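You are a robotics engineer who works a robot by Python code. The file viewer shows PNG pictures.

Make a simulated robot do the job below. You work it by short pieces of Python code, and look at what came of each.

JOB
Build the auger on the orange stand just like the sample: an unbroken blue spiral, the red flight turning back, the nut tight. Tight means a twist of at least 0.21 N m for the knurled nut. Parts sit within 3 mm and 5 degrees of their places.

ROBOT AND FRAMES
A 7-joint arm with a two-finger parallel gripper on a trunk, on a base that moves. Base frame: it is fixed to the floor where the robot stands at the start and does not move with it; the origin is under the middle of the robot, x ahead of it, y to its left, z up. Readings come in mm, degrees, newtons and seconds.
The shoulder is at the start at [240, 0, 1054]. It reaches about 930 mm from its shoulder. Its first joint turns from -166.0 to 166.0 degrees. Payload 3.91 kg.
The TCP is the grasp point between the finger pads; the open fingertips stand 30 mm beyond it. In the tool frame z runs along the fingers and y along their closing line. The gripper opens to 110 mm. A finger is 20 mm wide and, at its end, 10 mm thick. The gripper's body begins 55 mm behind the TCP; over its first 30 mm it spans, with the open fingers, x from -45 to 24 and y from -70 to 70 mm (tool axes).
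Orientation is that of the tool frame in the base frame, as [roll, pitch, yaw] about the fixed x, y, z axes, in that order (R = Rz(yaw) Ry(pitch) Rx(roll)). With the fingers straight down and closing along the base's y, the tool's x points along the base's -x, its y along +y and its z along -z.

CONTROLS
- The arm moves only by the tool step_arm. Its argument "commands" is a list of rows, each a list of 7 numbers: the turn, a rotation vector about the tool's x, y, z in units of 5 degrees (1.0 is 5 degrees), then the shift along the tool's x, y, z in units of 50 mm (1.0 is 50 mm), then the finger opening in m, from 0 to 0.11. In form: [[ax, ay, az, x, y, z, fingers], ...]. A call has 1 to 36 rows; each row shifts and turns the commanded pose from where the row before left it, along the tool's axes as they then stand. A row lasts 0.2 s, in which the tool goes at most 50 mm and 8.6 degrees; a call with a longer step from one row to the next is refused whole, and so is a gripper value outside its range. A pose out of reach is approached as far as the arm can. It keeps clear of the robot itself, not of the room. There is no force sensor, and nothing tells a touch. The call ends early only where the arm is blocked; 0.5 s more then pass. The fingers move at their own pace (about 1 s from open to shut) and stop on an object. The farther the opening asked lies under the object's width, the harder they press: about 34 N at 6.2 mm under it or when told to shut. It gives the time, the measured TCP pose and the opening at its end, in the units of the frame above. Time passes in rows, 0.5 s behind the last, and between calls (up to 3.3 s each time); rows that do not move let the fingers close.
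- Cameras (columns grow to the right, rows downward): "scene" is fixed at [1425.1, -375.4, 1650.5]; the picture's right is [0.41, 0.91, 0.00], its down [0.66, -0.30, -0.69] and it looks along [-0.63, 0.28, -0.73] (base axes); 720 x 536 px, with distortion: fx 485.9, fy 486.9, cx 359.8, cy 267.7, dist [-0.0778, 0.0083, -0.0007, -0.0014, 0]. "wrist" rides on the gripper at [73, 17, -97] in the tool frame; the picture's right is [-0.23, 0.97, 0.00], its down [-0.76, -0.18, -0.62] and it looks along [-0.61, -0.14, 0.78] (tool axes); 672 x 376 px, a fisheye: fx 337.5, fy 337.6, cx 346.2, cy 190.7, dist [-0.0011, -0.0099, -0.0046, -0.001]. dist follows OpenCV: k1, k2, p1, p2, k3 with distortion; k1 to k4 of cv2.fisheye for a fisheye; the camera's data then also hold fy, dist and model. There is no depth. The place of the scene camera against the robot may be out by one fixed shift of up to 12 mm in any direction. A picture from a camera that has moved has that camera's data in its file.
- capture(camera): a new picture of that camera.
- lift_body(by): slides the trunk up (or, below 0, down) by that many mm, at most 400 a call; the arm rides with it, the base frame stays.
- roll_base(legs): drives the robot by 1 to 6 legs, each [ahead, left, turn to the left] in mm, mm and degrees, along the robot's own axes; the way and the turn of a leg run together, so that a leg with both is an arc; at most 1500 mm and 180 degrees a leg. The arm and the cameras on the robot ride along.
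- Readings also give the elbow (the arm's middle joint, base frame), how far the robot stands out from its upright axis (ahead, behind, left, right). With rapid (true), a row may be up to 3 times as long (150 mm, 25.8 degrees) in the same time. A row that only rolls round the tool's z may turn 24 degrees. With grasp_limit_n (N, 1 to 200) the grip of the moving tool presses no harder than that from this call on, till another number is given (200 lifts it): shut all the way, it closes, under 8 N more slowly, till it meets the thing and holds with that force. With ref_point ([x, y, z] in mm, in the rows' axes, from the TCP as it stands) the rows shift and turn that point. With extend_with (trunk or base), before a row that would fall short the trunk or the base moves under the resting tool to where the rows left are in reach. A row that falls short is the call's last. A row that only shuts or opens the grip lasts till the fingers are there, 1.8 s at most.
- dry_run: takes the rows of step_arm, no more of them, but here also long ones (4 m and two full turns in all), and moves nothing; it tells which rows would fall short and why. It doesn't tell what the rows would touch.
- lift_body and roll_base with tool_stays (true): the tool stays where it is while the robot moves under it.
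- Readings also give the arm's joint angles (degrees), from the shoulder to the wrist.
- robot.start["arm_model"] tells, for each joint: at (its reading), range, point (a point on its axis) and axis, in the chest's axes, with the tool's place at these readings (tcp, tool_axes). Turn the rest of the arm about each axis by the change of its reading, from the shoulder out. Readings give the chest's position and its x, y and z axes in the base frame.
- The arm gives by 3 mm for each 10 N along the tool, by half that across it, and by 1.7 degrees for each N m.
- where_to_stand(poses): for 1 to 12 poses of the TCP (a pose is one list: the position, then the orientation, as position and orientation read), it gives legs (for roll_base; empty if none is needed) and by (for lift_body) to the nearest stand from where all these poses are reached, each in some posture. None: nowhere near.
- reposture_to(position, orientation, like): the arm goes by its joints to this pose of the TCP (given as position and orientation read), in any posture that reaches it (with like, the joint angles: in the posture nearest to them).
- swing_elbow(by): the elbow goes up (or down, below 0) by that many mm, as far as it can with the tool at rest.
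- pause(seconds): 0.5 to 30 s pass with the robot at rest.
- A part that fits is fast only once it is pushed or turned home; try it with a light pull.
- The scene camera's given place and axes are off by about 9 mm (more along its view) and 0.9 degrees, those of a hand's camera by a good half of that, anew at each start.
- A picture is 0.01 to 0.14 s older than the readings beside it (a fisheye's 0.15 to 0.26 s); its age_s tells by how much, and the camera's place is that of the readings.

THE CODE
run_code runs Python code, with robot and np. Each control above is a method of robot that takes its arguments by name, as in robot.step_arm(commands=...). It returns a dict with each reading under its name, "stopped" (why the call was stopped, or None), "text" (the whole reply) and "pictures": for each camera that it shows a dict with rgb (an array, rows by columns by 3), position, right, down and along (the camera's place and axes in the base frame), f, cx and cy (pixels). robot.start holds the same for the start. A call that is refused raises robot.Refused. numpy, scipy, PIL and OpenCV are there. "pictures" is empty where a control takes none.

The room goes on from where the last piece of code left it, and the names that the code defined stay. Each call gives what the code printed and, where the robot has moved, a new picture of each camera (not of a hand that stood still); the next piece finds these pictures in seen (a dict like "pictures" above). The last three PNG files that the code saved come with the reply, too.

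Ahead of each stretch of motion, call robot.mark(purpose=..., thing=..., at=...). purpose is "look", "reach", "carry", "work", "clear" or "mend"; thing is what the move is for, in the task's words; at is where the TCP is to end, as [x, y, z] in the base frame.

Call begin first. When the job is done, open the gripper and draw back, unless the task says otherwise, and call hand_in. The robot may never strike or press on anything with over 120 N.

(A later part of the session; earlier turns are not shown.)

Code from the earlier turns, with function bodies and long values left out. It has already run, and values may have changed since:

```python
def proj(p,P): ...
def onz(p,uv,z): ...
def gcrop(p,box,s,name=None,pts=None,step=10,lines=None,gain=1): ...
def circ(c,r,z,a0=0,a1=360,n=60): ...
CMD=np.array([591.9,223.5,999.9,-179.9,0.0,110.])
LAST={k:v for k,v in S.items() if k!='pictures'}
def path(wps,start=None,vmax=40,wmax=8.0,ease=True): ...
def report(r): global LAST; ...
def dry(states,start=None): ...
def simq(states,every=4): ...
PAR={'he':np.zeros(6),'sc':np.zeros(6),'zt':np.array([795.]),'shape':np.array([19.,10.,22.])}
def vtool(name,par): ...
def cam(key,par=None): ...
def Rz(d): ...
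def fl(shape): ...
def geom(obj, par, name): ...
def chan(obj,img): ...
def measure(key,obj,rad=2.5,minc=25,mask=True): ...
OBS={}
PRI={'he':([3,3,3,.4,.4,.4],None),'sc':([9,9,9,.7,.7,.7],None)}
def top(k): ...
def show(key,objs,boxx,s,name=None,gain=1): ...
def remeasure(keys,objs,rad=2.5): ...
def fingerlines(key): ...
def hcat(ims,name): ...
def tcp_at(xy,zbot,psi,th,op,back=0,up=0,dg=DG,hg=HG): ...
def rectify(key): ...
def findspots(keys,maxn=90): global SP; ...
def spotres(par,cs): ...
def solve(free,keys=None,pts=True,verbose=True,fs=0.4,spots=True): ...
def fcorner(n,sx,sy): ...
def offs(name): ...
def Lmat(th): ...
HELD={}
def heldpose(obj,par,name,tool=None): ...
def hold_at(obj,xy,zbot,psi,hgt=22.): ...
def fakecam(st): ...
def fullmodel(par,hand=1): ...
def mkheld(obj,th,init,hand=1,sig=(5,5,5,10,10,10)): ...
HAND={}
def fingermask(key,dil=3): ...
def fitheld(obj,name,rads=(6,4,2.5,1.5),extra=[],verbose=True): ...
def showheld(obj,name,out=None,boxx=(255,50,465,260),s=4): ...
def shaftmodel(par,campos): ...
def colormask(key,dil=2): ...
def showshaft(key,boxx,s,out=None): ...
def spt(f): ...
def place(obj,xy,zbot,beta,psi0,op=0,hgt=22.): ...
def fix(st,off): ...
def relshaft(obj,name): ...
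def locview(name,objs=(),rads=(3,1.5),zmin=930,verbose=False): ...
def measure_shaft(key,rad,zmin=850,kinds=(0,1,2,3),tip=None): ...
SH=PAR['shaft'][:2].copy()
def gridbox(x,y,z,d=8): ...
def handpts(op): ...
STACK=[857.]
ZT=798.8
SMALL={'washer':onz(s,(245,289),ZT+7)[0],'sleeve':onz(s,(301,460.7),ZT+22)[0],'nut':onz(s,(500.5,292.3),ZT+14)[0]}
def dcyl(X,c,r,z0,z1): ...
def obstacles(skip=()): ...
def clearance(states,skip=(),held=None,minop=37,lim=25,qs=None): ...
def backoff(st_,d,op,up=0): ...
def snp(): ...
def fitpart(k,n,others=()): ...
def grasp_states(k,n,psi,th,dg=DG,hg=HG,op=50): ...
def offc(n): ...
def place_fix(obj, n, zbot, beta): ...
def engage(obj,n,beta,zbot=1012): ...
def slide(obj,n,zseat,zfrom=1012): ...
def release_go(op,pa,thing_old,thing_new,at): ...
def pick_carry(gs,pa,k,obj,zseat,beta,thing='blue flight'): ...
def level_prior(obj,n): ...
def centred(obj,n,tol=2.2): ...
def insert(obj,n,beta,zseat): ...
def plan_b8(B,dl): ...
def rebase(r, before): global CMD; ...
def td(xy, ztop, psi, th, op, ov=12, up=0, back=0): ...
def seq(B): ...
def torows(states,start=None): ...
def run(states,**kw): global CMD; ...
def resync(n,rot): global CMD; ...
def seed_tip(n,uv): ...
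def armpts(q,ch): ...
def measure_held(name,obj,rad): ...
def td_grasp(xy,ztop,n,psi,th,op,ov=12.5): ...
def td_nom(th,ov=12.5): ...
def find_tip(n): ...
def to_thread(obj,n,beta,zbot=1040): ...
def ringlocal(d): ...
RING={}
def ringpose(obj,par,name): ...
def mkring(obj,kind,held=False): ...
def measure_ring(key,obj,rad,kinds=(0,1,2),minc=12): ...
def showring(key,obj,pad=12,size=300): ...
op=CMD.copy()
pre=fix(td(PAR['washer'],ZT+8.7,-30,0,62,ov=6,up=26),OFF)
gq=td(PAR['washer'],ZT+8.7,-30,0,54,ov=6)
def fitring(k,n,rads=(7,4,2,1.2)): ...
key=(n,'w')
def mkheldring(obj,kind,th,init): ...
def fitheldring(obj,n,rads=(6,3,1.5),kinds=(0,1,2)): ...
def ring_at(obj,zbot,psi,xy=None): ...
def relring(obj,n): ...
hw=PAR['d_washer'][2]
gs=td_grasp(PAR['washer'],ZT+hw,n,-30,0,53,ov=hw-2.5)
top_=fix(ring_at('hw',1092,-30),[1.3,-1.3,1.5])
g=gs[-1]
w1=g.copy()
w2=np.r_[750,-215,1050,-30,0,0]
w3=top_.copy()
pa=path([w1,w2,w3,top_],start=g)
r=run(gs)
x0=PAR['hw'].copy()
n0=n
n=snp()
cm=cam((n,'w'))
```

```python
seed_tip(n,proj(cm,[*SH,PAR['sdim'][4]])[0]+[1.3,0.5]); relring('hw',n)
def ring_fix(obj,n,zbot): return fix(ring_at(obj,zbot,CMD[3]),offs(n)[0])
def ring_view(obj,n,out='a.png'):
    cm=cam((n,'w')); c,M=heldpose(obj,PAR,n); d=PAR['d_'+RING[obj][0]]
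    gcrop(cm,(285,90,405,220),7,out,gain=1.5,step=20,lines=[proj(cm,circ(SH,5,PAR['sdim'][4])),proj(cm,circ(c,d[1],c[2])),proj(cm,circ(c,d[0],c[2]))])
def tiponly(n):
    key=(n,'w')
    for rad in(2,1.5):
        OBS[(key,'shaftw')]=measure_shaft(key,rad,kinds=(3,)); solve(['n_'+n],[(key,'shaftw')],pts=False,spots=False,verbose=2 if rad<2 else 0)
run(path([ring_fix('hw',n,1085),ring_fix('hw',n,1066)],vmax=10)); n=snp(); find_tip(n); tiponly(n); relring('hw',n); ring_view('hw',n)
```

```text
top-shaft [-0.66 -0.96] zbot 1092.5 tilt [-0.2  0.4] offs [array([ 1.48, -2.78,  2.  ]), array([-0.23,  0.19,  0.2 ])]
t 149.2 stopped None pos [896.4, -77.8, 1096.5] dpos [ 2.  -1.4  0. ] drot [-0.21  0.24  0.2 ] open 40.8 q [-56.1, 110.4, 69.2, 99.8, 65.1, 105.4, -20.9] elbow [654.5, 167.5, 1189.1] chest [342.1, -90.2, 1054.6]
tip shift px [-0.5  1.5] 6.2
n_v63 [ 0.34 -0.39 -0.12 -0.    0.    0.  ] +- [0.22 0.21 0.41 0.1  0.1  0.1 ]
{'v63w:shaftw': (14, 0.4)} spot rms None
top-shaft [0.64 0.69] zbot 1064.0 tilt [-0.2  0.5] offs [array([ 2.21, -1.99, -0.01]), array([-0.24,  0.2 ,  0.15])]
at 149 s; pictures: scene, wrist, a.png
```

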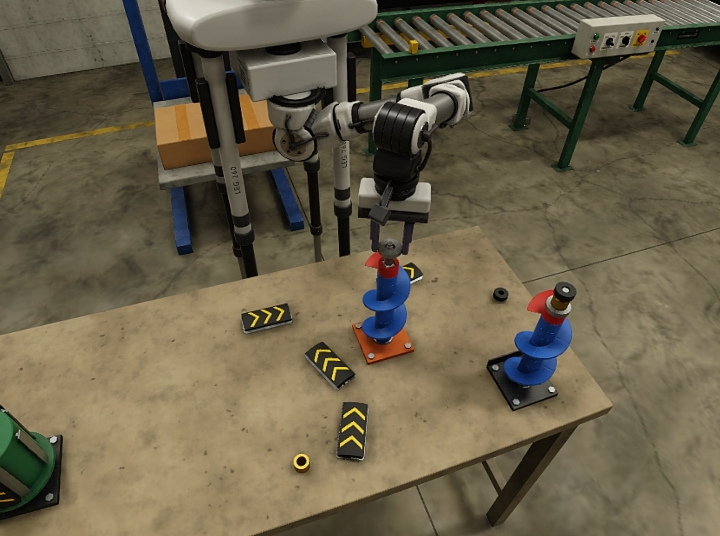

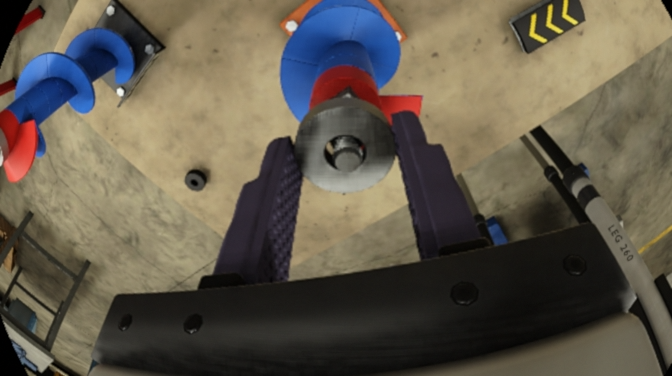

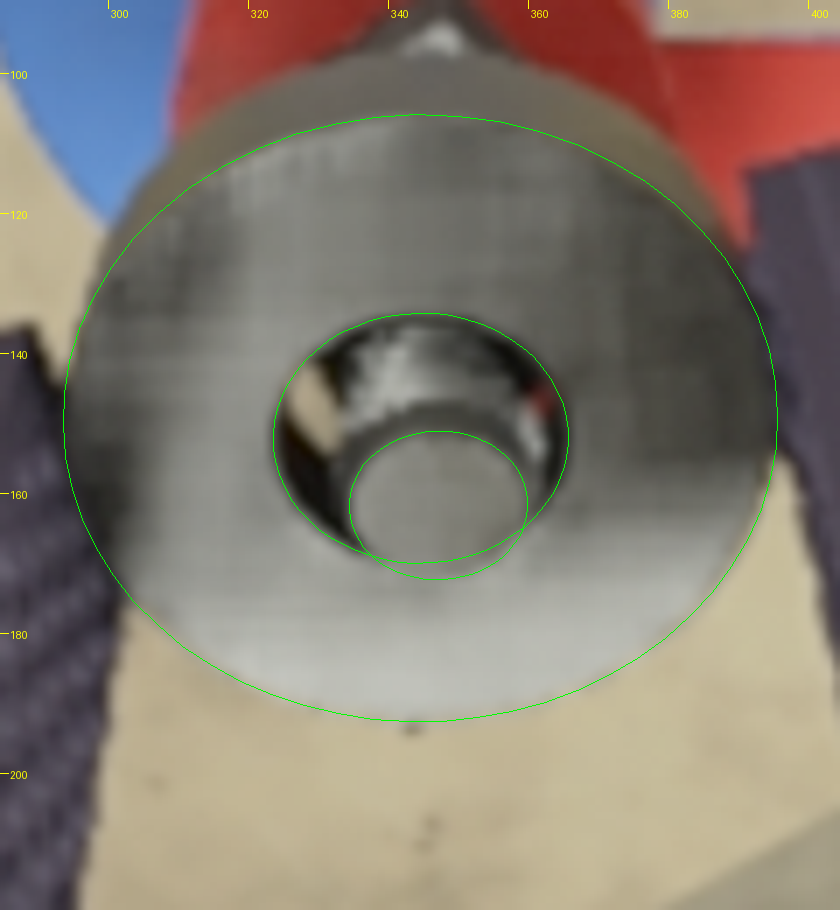

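```python
def ring_down(obj,n,z1,zmid,zseat):
    a=ring_fix(obj,n,z1); b=ring_fix(obj,n,zmid); c=ring_fix(obj,n,zseat); off=offs(n)[0]
    run([a]+list(path([b],start=a,vmax=5))); m=snp(); old=PAR[obj].copy(); fitheldring(obj,m,rads=(3,1.5),kinds=(0,2)); ch=PAR[obj]-old; PAR[obj]=old; print('in-hand change',ch.round(2)); relring(obj,m)
    ok=abs(offs(m)[0][2]-off[2])<2.5 and abs(ch[2])<1.8; print('free',ok)
    if ok:
        c2=c.copy(); c2[2]+=3; run(list(path([c2],vmax=8,ease=False))+[c]); m=snp(); relring(obj,m)
    hcat([gcrop(cam((m,'w')),(270,60,470,280),4,gain=1.7,step=20),gcrop(cam((m,'s')),(350,205,430,295),9,gain=1.4)],'a.png'); return m
n=ring_down('hw',n,1063,1051,1032.5)
```

```text
t 150.6 stopped None pos [895.7, -78.2, 1084.5] dpos [ 2.  -1.1  1. ] drot [-0.21  0.24  0.2 ] open 40.8 q [-56.6, 109.5, 70.0, 101.3, 65.8, 104.4, -21.4] elbow [655.5, 172.2, 1186.6] chest [342.0, -90.2, 1054.6]
hw [ -0.47   0.01 -23.04   0.     0.02  -0.32] +- [0.23 0.13 0.43 0.01 0.45 0.43]
{'v64w:hw': (27, 0.58)} spot rms None
in-hand change [ 0.49 -0.14  0.79  0.    0.02  0.1 ]
top-shaft [-0.53  0.14] zbot 1051.8 tilt [-0.1  0.5] offs [array([ 1.77, -1.72,  0.82]), array([-0.31,  0.22,  0.14])]
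free True
t 151.5 stopped None pos [895.3, -77.6, 1066.7] dpos [ 1.6 -0.5  1.7] drot [-0.21  0.24  0.2 ] open 40.8 q [-57.0, 108.2, 71.4, 103.3, 67.2, 102.8, -21.9] elbow [655.8, 176.1, 1176.3] chest [342.0, -90.2, 1054.6]
top-shaft [-1.08  0.54] zbot 1033.8 tilt [-0.2  0.4] offs [array([ 1.2 , -1.36,  1.25]), array([-0.22,  0.18,  0.17])]
at 152 s; pictures: scene, wrist, a.png
```

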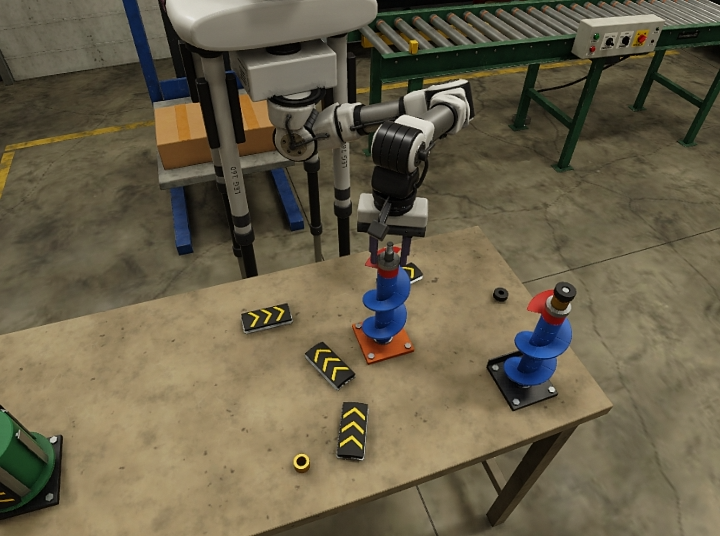

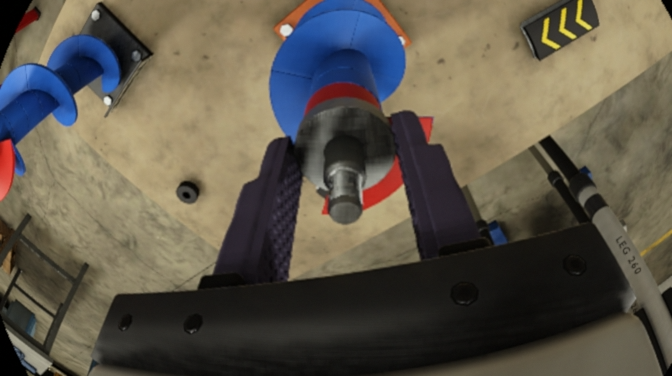

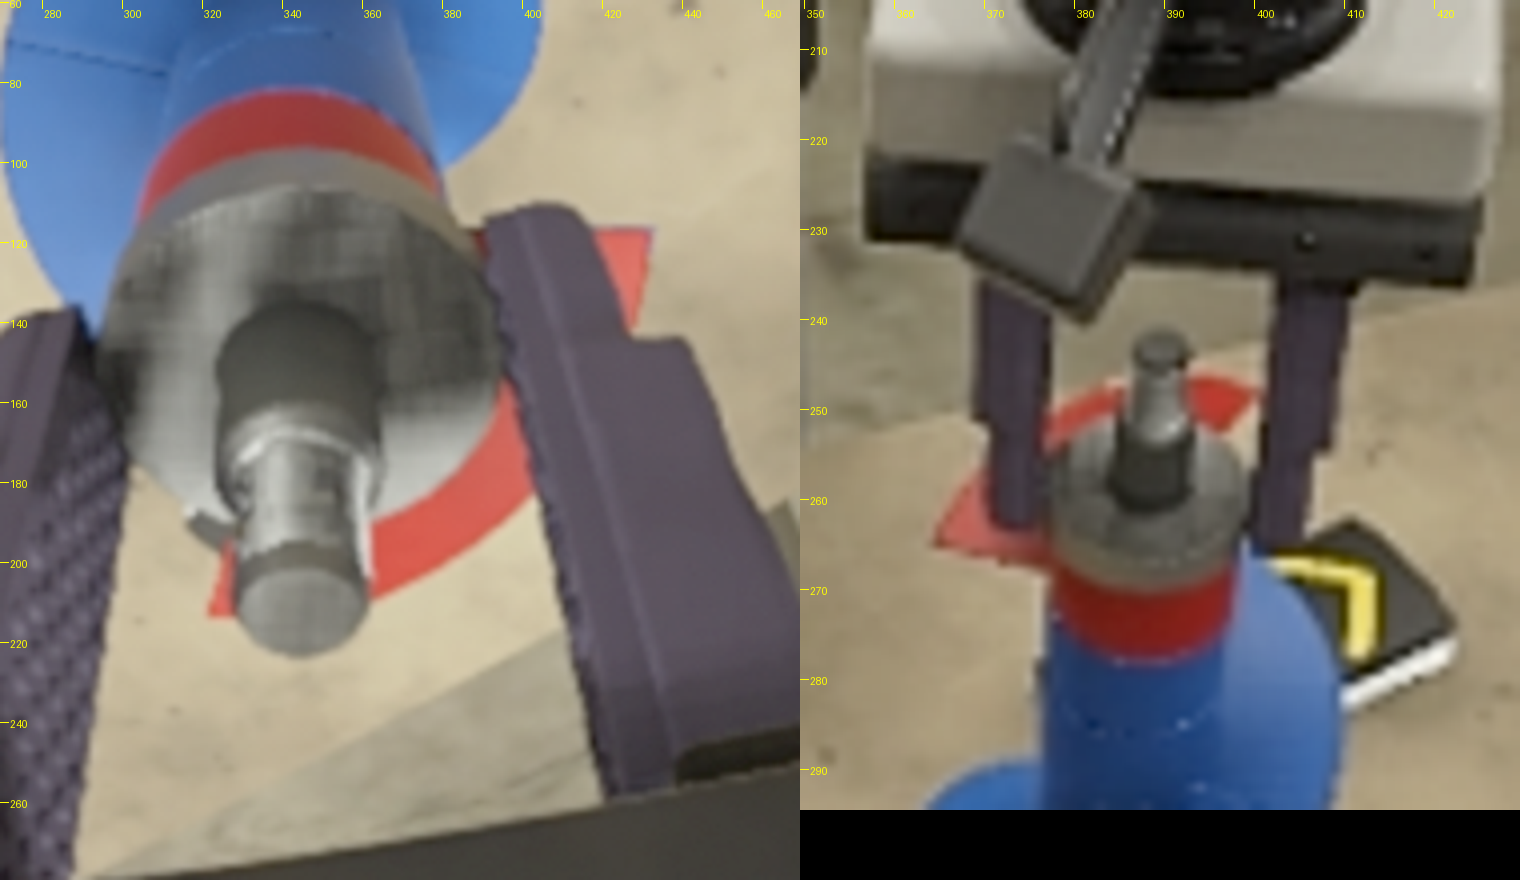

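```python
STACK[0]=1042.
op=CMD.copy(); op[5]=56
OFF=np.array([1.0,-1.3,0.5])
for th in (0,10):
    pre=fix(td(PAR['sleeve'],ZT+19.5,-30,th,48,ov=12,up=28),OFF); gq=td(PAR['sleeve'],ZT+19.5,-30,th,40,ov=12)
    w1=op.copy(); w1[2]+=26; w2=op.copy(); w2[:3]+=[32,-24,50]
    pa=path([w1,w2,np.r_[1030,-235,1020,-30,th,50],pre],start=op,vmax=40); clearance(list(pa)+[gq],lim=40); print(dry(list(pa)+[gq])); simq(list(pa)+[gq],2)
```

```text
n 14 clear {('fing', 'shaft'): (26.2, 0), ('fing', 'tip'): (19.6, 0), ('fing', 'auger'): (12.4, 0), ('arm', 'tip'): (9.9, 10), ('arm', 'auger'): (-9.1, 13), ('arm', 'shaft'): (23.3, 13), ('fing', 'sleeve'): (1.0, 13), ('fing', 'plate'): (31.9, 13), ('fing', 'table'): (7.5, 13)} 
  qmin [-57.  92.  70.  47.  65.  86. -21.] qmax [ -3. 113.  96. 102.  85. 106. -14.] qend [ -3.  92.  96.  47.  85.  86. -14.]
every row is in reach
0 [ 894.  -77. 1084.  -30.    0.   56.] [-57. 110.  70. 102.  66. 104. -21.] elbow [ 653.  172. 1187.]
2 [ 941. -116. 1113.  -30.    0.   56.] [-46. 113.  73.  89.  67. 106. -19.] elbow [ 694.  122. 1204.]
4 [ 985. -170. 1081.  -30.    0.   53.] [-35. 111.  79.  80.  70. 103. -20.] elbow [ 735.   73. 1191.]
6 [1021. -221. 1034.  -30.    0.   51.] [-25. 108.  85.  73.  74. 100. -19.] elbow [ 766.   25. 1167.]
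8 [1051. -267.  980.  -30.    0.   49.] [-17. 103.  89.  64.  78.  96. -18.] elbow [ 788.  -24. 1138.]
10 [1074. -304.  916.  -30.    0.   48.] [ -9.  98.  93.  55.  82.  92. -16.] elbow [ 800.  -69. 1103.]
12 [1086. -327.  864.  -30.    0.   48.] [ -4.  94.  95.  48.  84.  88. -14.] elbow [ 803. -101. 1074.]
13 [1087. -328.  836.  -30.    0.   40.] [ -3.  92.  96.  47.  85.  86. -14.] elbow [ 803. -104. 1060.]
n 14 clear {('fing', 'shaft'): (26.1, 0), ('fing', 'tip'): (19.6, 0), ('fing', 'auger'): (12.3, 0), ('arm', 'tip'): (-10.7, 11), ('arm', 'auger'): (-32.0, 13), ('arm', 'shaft'): (-4.0, 13), ('fing', 'sleeve'): (1.0, 13), ('fing', 'plate'): (31.6, 13), ('fing', 'table'): (5.9, 13)} 
  qmin [-57.  91.  70.  64.  65.  77. -23.] qmax [-12. 113.  95. 102.  90. 106. -19.] qend [-12.  91.  95.  64.  90.  77. -22.]
every row is in reach
0 [ 894.  -77. 1084.  -30.    0.   56.] [-57. 110.  70. 102.  66. 104. -21.] elbow [ 653.  172. 1187.]
2 [ 941. -116. 1113.  -30.    0.   56.] [-46. 113.  73.  89.  67. 106. -19.] elbow [ 693.  124. 1203.]
4 [ 985. -170. 1081.  -30.    5.   53.] [-38. 110.  77.  85.  72.  99. -21.] elbow [ 727.   89. 1188.]
6 [1021. -221. 1035.  -30.   10.   51.] [-31. 107.  82.  82.  78.  91. -23.] elbow [ 753.   59. 1164.]
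8 [1050. -266.  980.  -30.   10.   49.] [-23. 103.  87.  76.  82.  87. -23.] elbow [ 778.   17. 1136.]
10 [1072. -302.  916.  -30.   10.   48.] [-17.  98.  91.  69.  86.  82. -23.] elbow [ 794.  -21. 1102.]
12 [1082. -324.  863.  -30.   10.   48.] [-13.  94.  94.  64.  89.  79. -22.] elbow [ 800.  -47. 1075.]
13 [1083. -326.  836.  -30.   10.   40.] [-12.  91.  95.  64.  90.  77. -22.] elbow [ 801.  -49. 1061.]
at 152 s; pictures: scene, wrist
```

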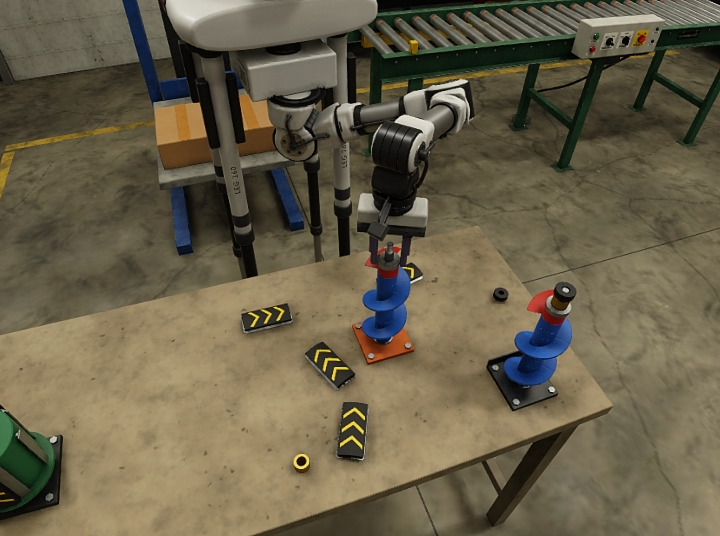

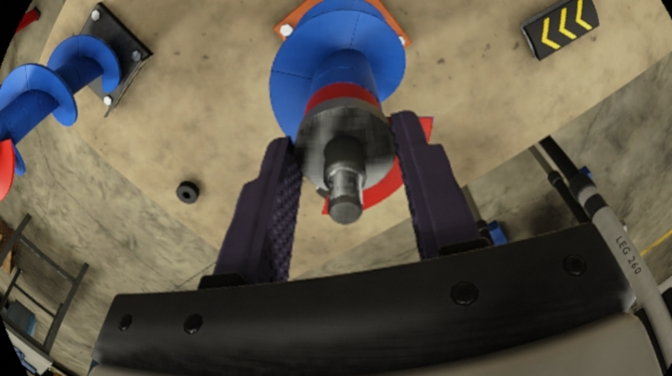

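```python
print(LAST['trunk travel left (down, up)'])
sv=dict(LAST); LAST=dict(LAST); LAST['chest position']=list(np.array(sv['chest position'])+[0,0,100])
st0=op.copy(); st0[2]+=100
pre=fix(td(PAR['sleeve'],ZT+19.5,-30,0,48,ov=12,up=28),OFF); gq=td(PAR['sleeve'],ZT+19.5,-30,0,40,ov=12)
pa=path([np.r_[950,-140,1135,-30,0,54],np.r_[1055,-275,990,-30,0,50],pre],start=st0,vmax=42); clearance(list(pa)+[gq],lim=40); simq(list(pa)+[gq],2)
e=np.array(list(pa)+[gq]); e[:,2]-=100; print(dry(e))
LAST=sv
```

```text
[-569.0, 113.0]
n 13 clear {('arm', 'tip'): (33.1, 10), ('arm', 'auger'): (24.5, 12), ('fing', 'sleeve'): (1.0, 12), ('arm', 'shaft'): (53.6, 12), ('fing', 'plate'): (31.9, 12), ('fing', 'table'): (7.5, 12)} 
  qmin [-54.  83.  73.  42.  68.  79. -23.] qmax [ -1. 108.  99. 101.  88. 102. -12.] qend [ -1.  83.  99.  42.  88.  79. -12.]
0 [ 907.  -92. 1160.  -30.    0.   56.] [-54. 108.  73. 101.  68. 102. -22.] elbow [ 668.  165. 1277.]
2 [ 958. -150. 1129.  -30.    0.   54.] [-42. 107.  80.  92.  72.  99. -23.] elbow [ 719.  114. 1266.]
4 [1002. -203. 1083.  -30.    0.   52.] [-31. 104.  86.  83.  77.  96. -23.] elbow [ 758.   61. 1244.]
6 [1038. -251. 1026.  -30.    0.   51.] [-21.  99.  91.  72.  81.  92. -21.] elbow [ 786.    7. 1213.]
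8 [1066. -291.  959.  -30.    0.   49.] [-13.  94.  95.  61.  84.  88. -18.] elbow [ 800.  -46. 1175.]
10 [1083. -321.  884.  -30.    0.   48.] [ -5.  87.  98.  49.  87.  83. -14.] elbow [ 803.  -96. 1133.]
12 [1087. -328.  836.  -30.    0.   40.] [ -1.  83.  99.  42.  88.  79. -12.] elbow [ 799. -119. 1107.]
every row is in reach
at 152 s; pictures: scene, wrist
```

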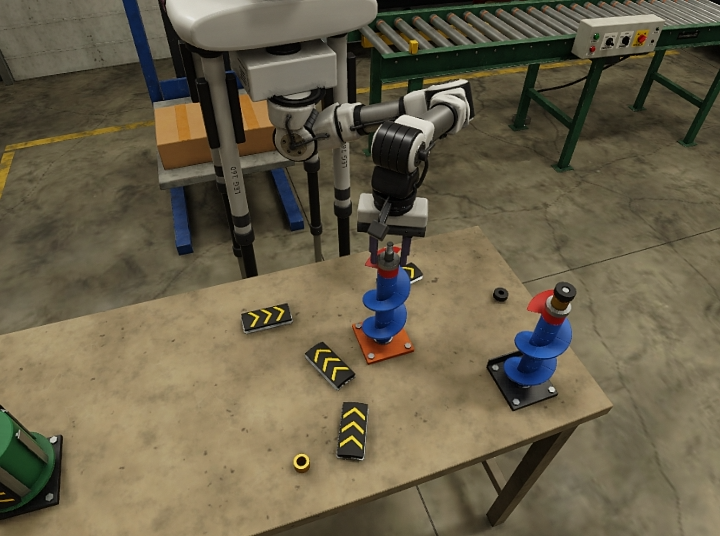

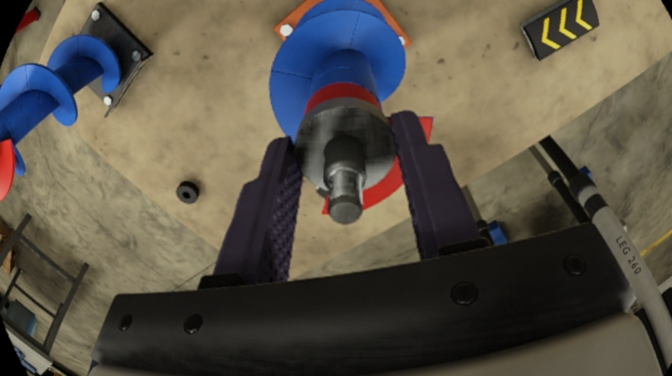

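```python
robot.mark(purpose='clear',thing='washer',at=[round(x) for x in st0[:3]]); run([op])
z0_=LAST['chest position'][2]; r=robot.lift_body(by=100); CMD=CMD.copy(); CMD[2]+=r['chest position'][2]-z0_; report(r)
robot.mark(purpose='reach',thing='brass sleeve',at=[round(x) for x in gq[:3]])
pa=path([np.r_[950,-140,1135,-30,0,54],np.r_[1055,-275,990,-30,0,50],pre],vmax=42)
run(pa[:9]); clearance(list(pa[9:])+[gq],lim=40)
n=snp(); gcrop(cam((n,'s')),(280,90,480,330),4.5,'a.png',gain=1.3)
```

```text
t 152.3 stopped None pos [895.3, -77.5, 1066.7] dpos [ 1.6 -0.4  1.7] drot [-0.21  0.24  0.2 ] open 55.8 q [-57.0, 108.1, 71.4, 103.3, 67.2, 102.8, -21.9] elbow [655.8, 176.1, 1176.3] chest [342.0, -90.2, 1054.6]
t 154.1 stopped None pos [894.6, -78.2, 1165.4] dpos [ 0.9 -1.1  2.9] drot [-0.21  0.24  0.2 ] open 55.8 q [-57.0, 108.3, 71.4, 103.2, 67.1, 102.8, -21.9] elbow [656.3, 175.7, 1276.7] chest [342.7, -89.2, 1152.1]
t 156.7 stopped None pos [1067.6, -294.2, 962.7] dpos [ 1.9 -2.7  3.8] drot [-0.05 -0.09 -0.1 ] open 49.1 q [-12.0, 94.4, 94.9, 60.5, 83.7, 87.7, -18.1] elbow [801.5, -50.6, 1179.3] chest [342.6, -89.3, 1152.1]
n 4 clear {('arm', 'tip'): (32.2, 1), ('arm', 'auger'): (23.5, 3), ('fing', 'sleeve'): (1.0, 3), ('arm', 'shaft'): (52.4, 3), ('fing', 'plate'): (31.9, 3), ('fing', 'table'): (7.5, 3)} 
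  qmin [ -9.  84.  97.  43.  85.  79. -17.] qmax [ -1.  91.  99.  55.  88.  85. -12.] qend [ -1.  84.  99.  43.  88.  79. -12.]
at 157 s; pictures: scene, wrist, a.png
```

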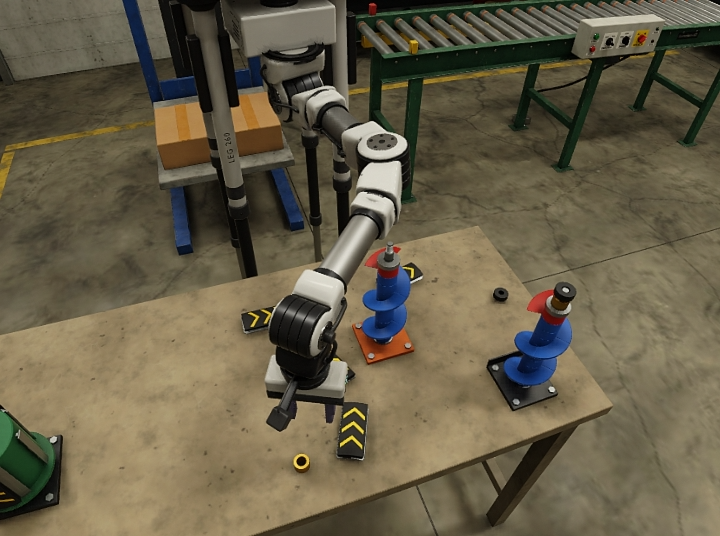

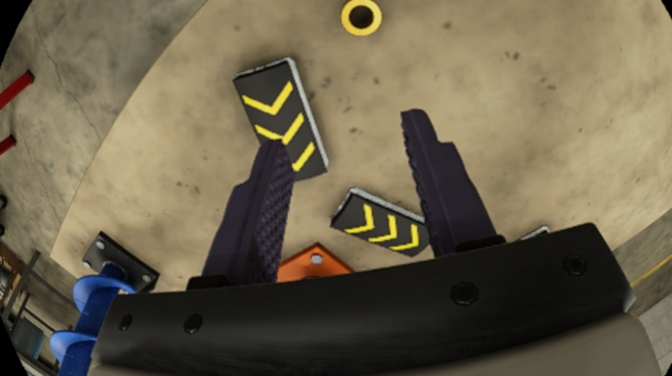

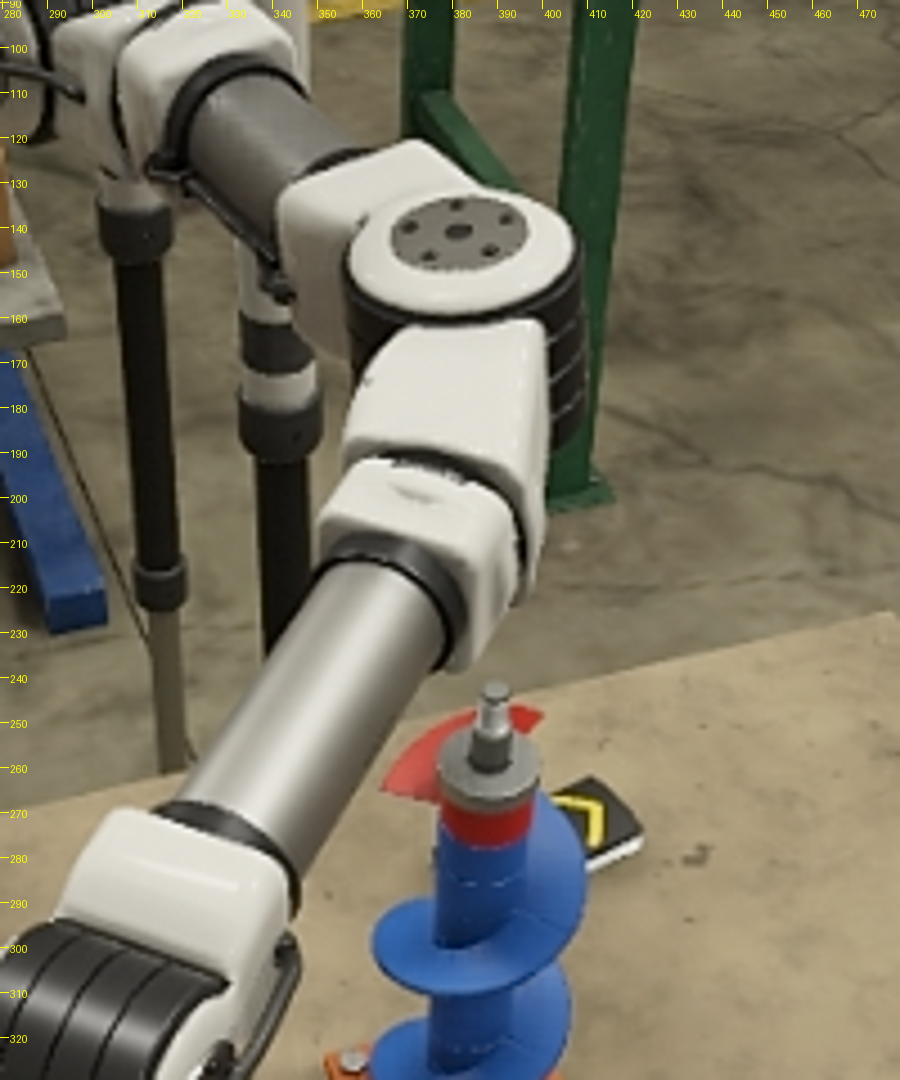

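```python
resync(n,[-0.1,0,0])
pre=td(PAR['sleeve'],ZT+19.5,-30,0,46,ov=12,up=26)
run(path([np.r_[1083,-322,890,-30,0,47],pre],vmax=34)); n=snp()
PAR['d_sleeve']=np.array([13.9,8.5,19.5]); PRI['d_sleeve']=([.2,.5,.5],PAR['d_sleeve'].copy()); fitring('sleeve',n)
key=(n,'w')
for rad in(2,1.2):
    OBS[(key,'sleeve')]=measure_ring(key,'sleeve',rad); solve(['sleeve','d_sleeve','n_'+n],[(key,'sleeve')],pts=False,spots=False,verbose=rad<2)
showring(key,'sleeve',size=600).save('a.png')
hs=PAR['d_sleeve'][2]
gs=td_grasp(PAR['sleeve'],ZT+hs,n,-30,0,39,ov=13); clearance(gs,skip=('sleeve',),lim=30)
mkheldring('hs','sleeve',0,td_nom(0,13))
top_=ring_at('hs',1092,-30); g=gs[-1]
w1=g.copy(); w1[:3]+=[-3,3,55]; w2=np.r_[1020,-240,1060,-30,0,0]; w3=top_.copy(); w3[:3]+=[35,-42,0]
pa=path([w1,w2,w3,top_],start=g); clearance(pa,skip=('sleeve',),lim=30); print(dry(list(gs)+list(pa)))
```

```text
t 158.3 stopped None pos [1087.6, -325.6, 862.1] dpos [ 0.7  2.3 -0.2] drot [-0.3   0.29  0.1 ] open 45.8 q [-2.4, 85.7, 98.5, 45.2, 86.8, 81.0, -12.8] elbow [803.8, -106.3, 1121.6] chest [342.5, -89.2, 1152.2]
sleeve [1085.78 -325.96] +- [0.5  0.49]
{'v67w:sleeve': (67, 0.38)} spot rms None
moved [-1.16  1.91] offs [array([ 0.96,  2.2 , -0.26]), array([-0.22,  0.22,  0.09])] tcp [1087.9 -325.7  862. ]
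sleeve [1086.01 -326.15] +- [0.52 0.51]
d_sleeve [13.68  8.56 19.75] +- [0.08 0.06 0.3 ]
{'v67w:sleeve': (67, 0.21)} spot rms None
n 6 clear {('fing', 'table'): (7.4, 5), ('arm', 'tip'): (35.3, 1), ('arm', 'auger'): (23.0, 5), ('arm', 'shaft'): (51.7, 2)} 
  qmin [ -2.  84.  99.  44.  87.  79. -13.] qmax [ -1.  85.  99.  45.  88.  81. -13.] qend [ -1.  84.  99.  44.  88.  79. -13.]
n 14 clear {('fing', 'table'): (25.8, 0), ('arm', 'tip'): (34.3, 0), ('arm', 'auger'): (30.1, 0), ('fing', 'tip'): (19.8, 12)} 
  qmin [-58.  85.  75.  45.  69.  80. -24.] qmax [ -2. 108.  99. 106.  87.  99. -13.] qend [-58. 107.  75. 106.  69.  99. -22.]
every row is in reach
at 158 s; pictures: scene, wrist, a.png
```

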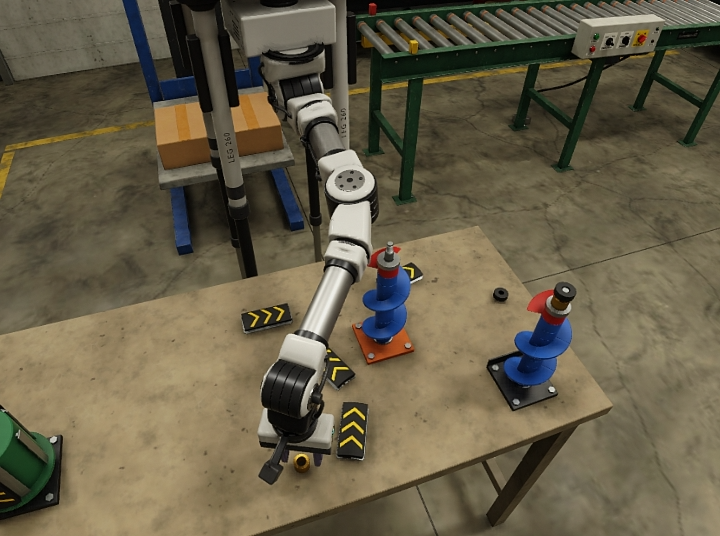

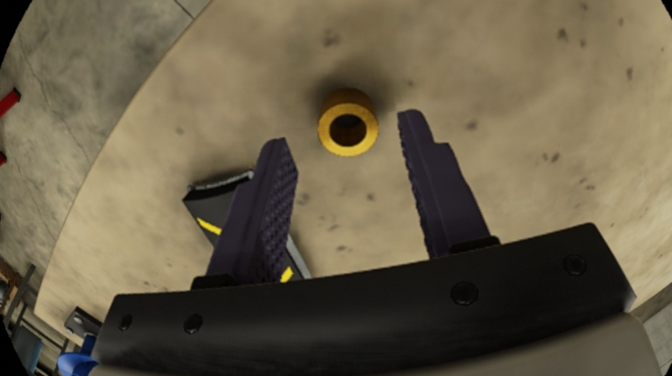

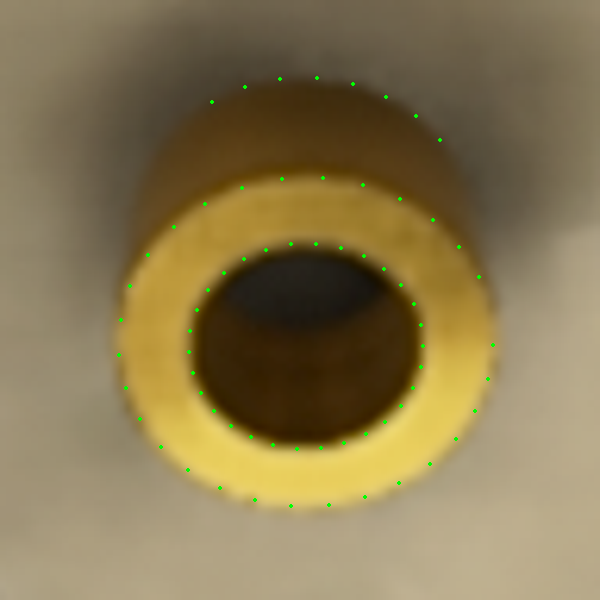

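```python
top_=fix(ring_at('hs',1092,35),[0.5,1.5,-0.5]); w2=np.r_[1020,-240,1060,5,0,0]; w3=top_.copy(); w3[:3]+=[35,-42,0]; w3[3]-=9
pa=path([w1,w2,w3,top_],start=g); clearance(pa,skip=('sleeve',),lim=30); t_=dry(list(gs)+list(pa)); assert t_=='every row is in reach'
r=run(gs); n=snp(); fitheldring('hs',n); x0=PAR['hs'].copy(); n0=n
assert 25<r['opening']<29
SMALL.pop('sleeve')
robot.mark(purpose='carry',thing='brass sleeve',at=[round(x) for x in ring_at('hs',1042,35)[:3]])
run(pa); n=snp(); fitheldring('hs',n); relring('hs',n); print(PAR['hs']-x0)
cm=cam((n,'w'))
hcat([gcrop(cam((n0,'w')),(280,50,420,210),5,gain=1.5,step=20),gcrop(cm,(280,50,420,210),5,gain=1.5,step=20,lines=[proj(cm,circ(SH,5,PAR['sdim'][4])),proj(cm,circ(SH,21,1041.5)),proj(cm,circ(SH,8,1041.5))])],'a.png')
```

```text
n 14 clear {('fing', 'table'): (26.1, 0), ('arm', 'tip'): (34.3, 0), ('arm', 'auger'): (30.2, 0), ('fing', 'tip'): (19.3, 12)} 
  qmin [-59.  85.  78.  45.  66.  80. -86.] qmax [ -2. 111.  99. 106.  87.  96. -13.] qend [-59. 111.  78. 106.  66.  95. -86.]
t 160.0 stopped None pos [1084.6, -326.2, 835.7] dpos [-0.5  2.2 -0.5] drot [-0.3   0.29  0.  ] open 26.7 q [-1.9, 83.8, 99.2, 44.1, 87.4, 79.2, -12.4] elbow [802.1, -111.3, 1107.1] chest [342.5, -89.2, 1152.2]
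hs [  0.58   0.05 -17.93  -0.     0.12  -0.09] +- [0.22 0.08 0.36 0.01 0.42 0.32]
{'v68w:hs': (55, 0.28)} spot rms None
t 163.3 stopped None pos [893.2, -76.3, 1128.7] dpos [-1.5  3.7 -0.6] drot [-0.3  -0.09  0.2 ] open 26.7 q [-59.3, 109.8, 77.5, 107.2, 67.2, 95.3, -86.2] elbow [643.9, 182.0, 1284.1] chest [343.3, -89.6, 1156.3]
hs [  0.67   0.01 -17.63   0.     0.02   0.15] +- [0.2  0.08 0.34 0.01 0.38 0.31]
{'v69w:hs': (59, 0.33)} spot rms None
top-shaft [-1.56  1.65] zbot 1090.2 tilt [0.1 0.3] offs [array([-1.62,  2.83, -1.66]), array([-0.24, -0.05,  0.13])]
[ 0.09589666 -0.03596337  0.29466187  0.00000007 -0.10001194  0.23232714]
at 163 s; pictures: scene, wrist, a.png
```

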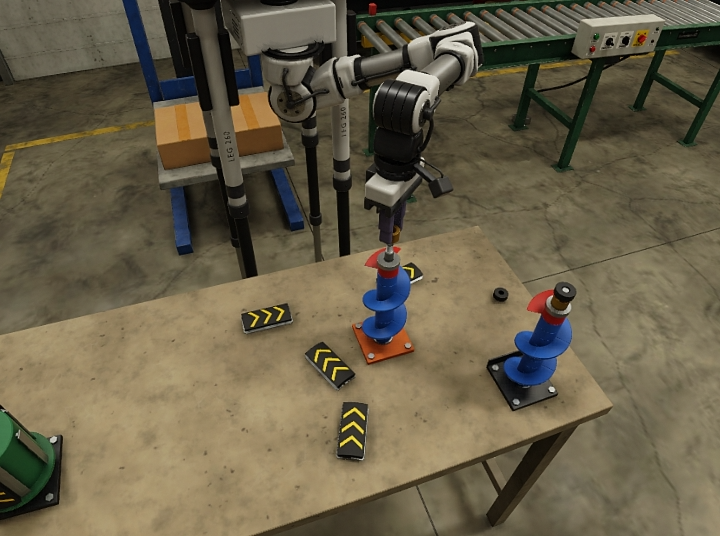

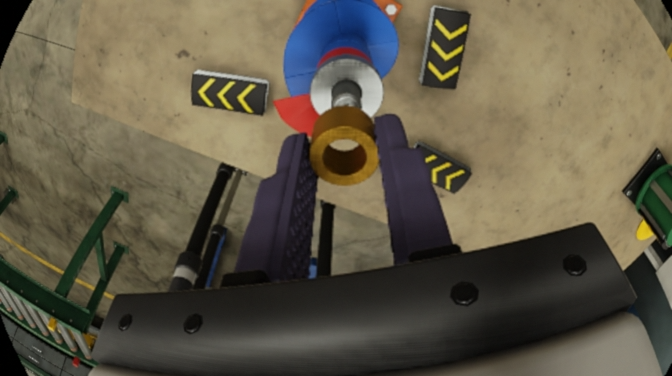

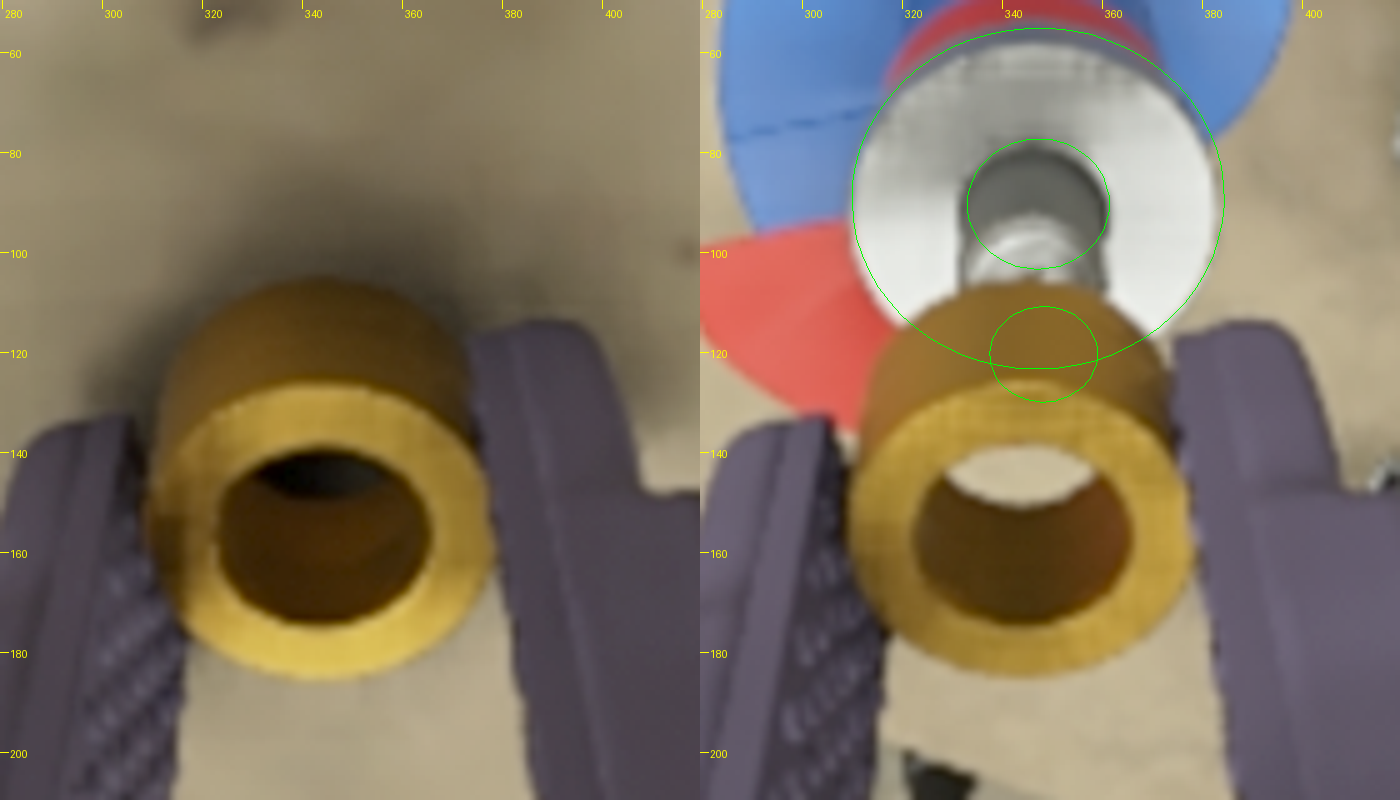

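```python
Xw=onz(cm,proj(cm,[*SH,1041.5])[0]+np.array([-0.8,2.3]),1041.5)[0]; d=PAR['n_'+n].copy(); d[:2]+=0.7*(SH-Xw[:2]); PAR['n_'+n]=d; relring('hs',n)
run(path([ring_fix('hs',n,1084),ring_fix('hs',n,1064)],vmax=9)); n=snp(); find_tip(n); tiponly(n); relring('hs',n); ring_view('hs',n)
```

```text
top-shaft [-0.52  1.72] zbot 1090.2 tilt [0.1 0.3] offs [array([-0.58,  2.9 , -1.66]), array([-0.24, -0.05,  0.13])]
t 164.5 stopped None pos [895.1, -80.2, 1102.8] dpos [-0.1  1.6 -0.2] drot [-0.03  0.22  0.1 ] open 26.7 q [-58.6, 108.4, 80.1, 108.5, 69.2, 93.3, -87.1] elbow [649.3, 183.6, 1276.6] chest [343.3, -89.7, 1156.3]
tip shift px [0.5 0.5] 5.4
n_v70 [ 0.13  0.08 -0.09  0.   -0.   -0.  ] +- [0.26 0.14 0.42 0.1  0.1  0.1 ]
{'v70w:shaftw': (14, 0.32)} spot rms None
top-shaft [ 0.58 -1.81] zbot 1065.3 tilt [0.4 0.1] offs [array([ 0.08,  1.11, -0.33]), array([-0.04,  0.27,  0.15])]
at 165 s; pictures: scene, wrist, a.png
```

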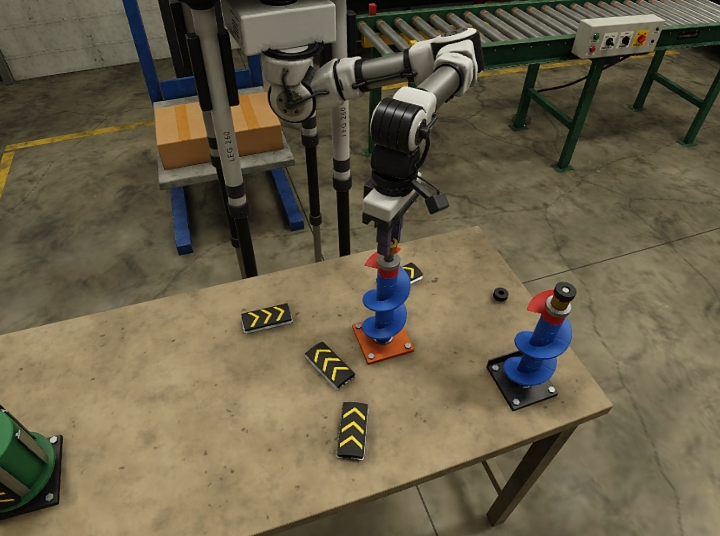

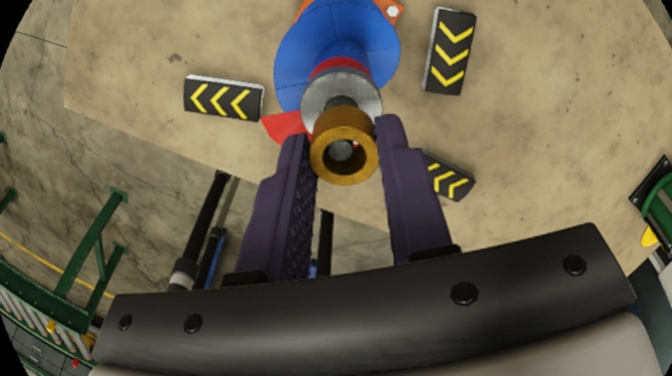

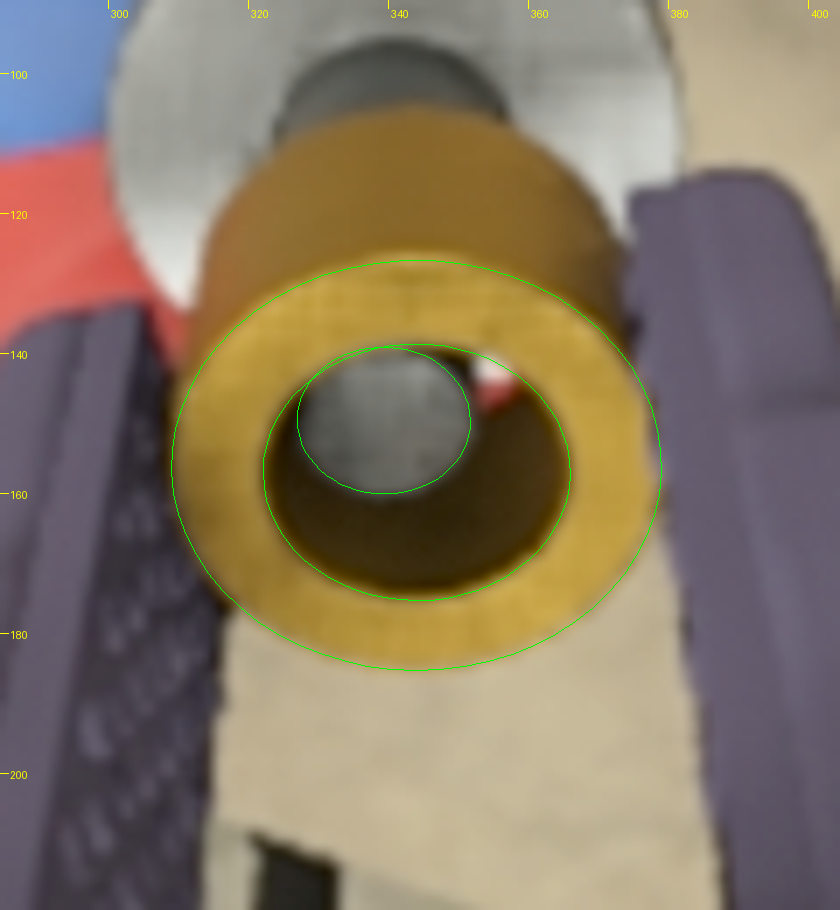

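```python
n=ring_down('hs',n,1064.5,1052,1041.0)
```

```text
t 166.0 stopped None pos [894.2, -78.7, 1090.8] dpos [-0.3  1.3  1.1] drot [-0.03  0.22  0.1 ] open 26.7 q [-58.9, 107.6, 81.2, 109.5, 70.2, 92.3, -87.3] elbow [648.5, 187.6, 1271.8] chest [343.2, -89.7, 1156.3]
hs [  0.7    0.05 -17.45   0.    -0.23   0.02] +- [0.23 0.11 0.39 0.01 0.41 0.35]
{'v71w:hs': (28, 0.34)} spot rms None
in-hand change [ 0.03  0.04  0.18  0.   -0.24 -0.13]
top-shaft [-0.39 -0.08] zbot 1052.4 tilt [0.4 0.1] offs [array([-0.21,  1.03,  0.08]), array([-0.03,  0.3 ,  0.17])]
free True
t 166.6 stopped None pos [893.6, -78.9, 1079.8] dpos [-0.9  1.1  1.1] drot [0.02 0.14 0.1 ] open 26.7 q [-59.1, 106.9, 82.1, 110.2, 71.2, 91.4, -87.5] elbow [649.8, 188.2, 1266.8] chest [343.0, -89.6, 1156.5]
top-shaft [-0.89 -0.23] zbot 1042.2 tilt [0.3 0.1] offs [array([-0.75,  0.89,  0.92]), array([-0.05,  0.16,  0.15])]
at 167 s; pictures: scene, wrist, a.png
```

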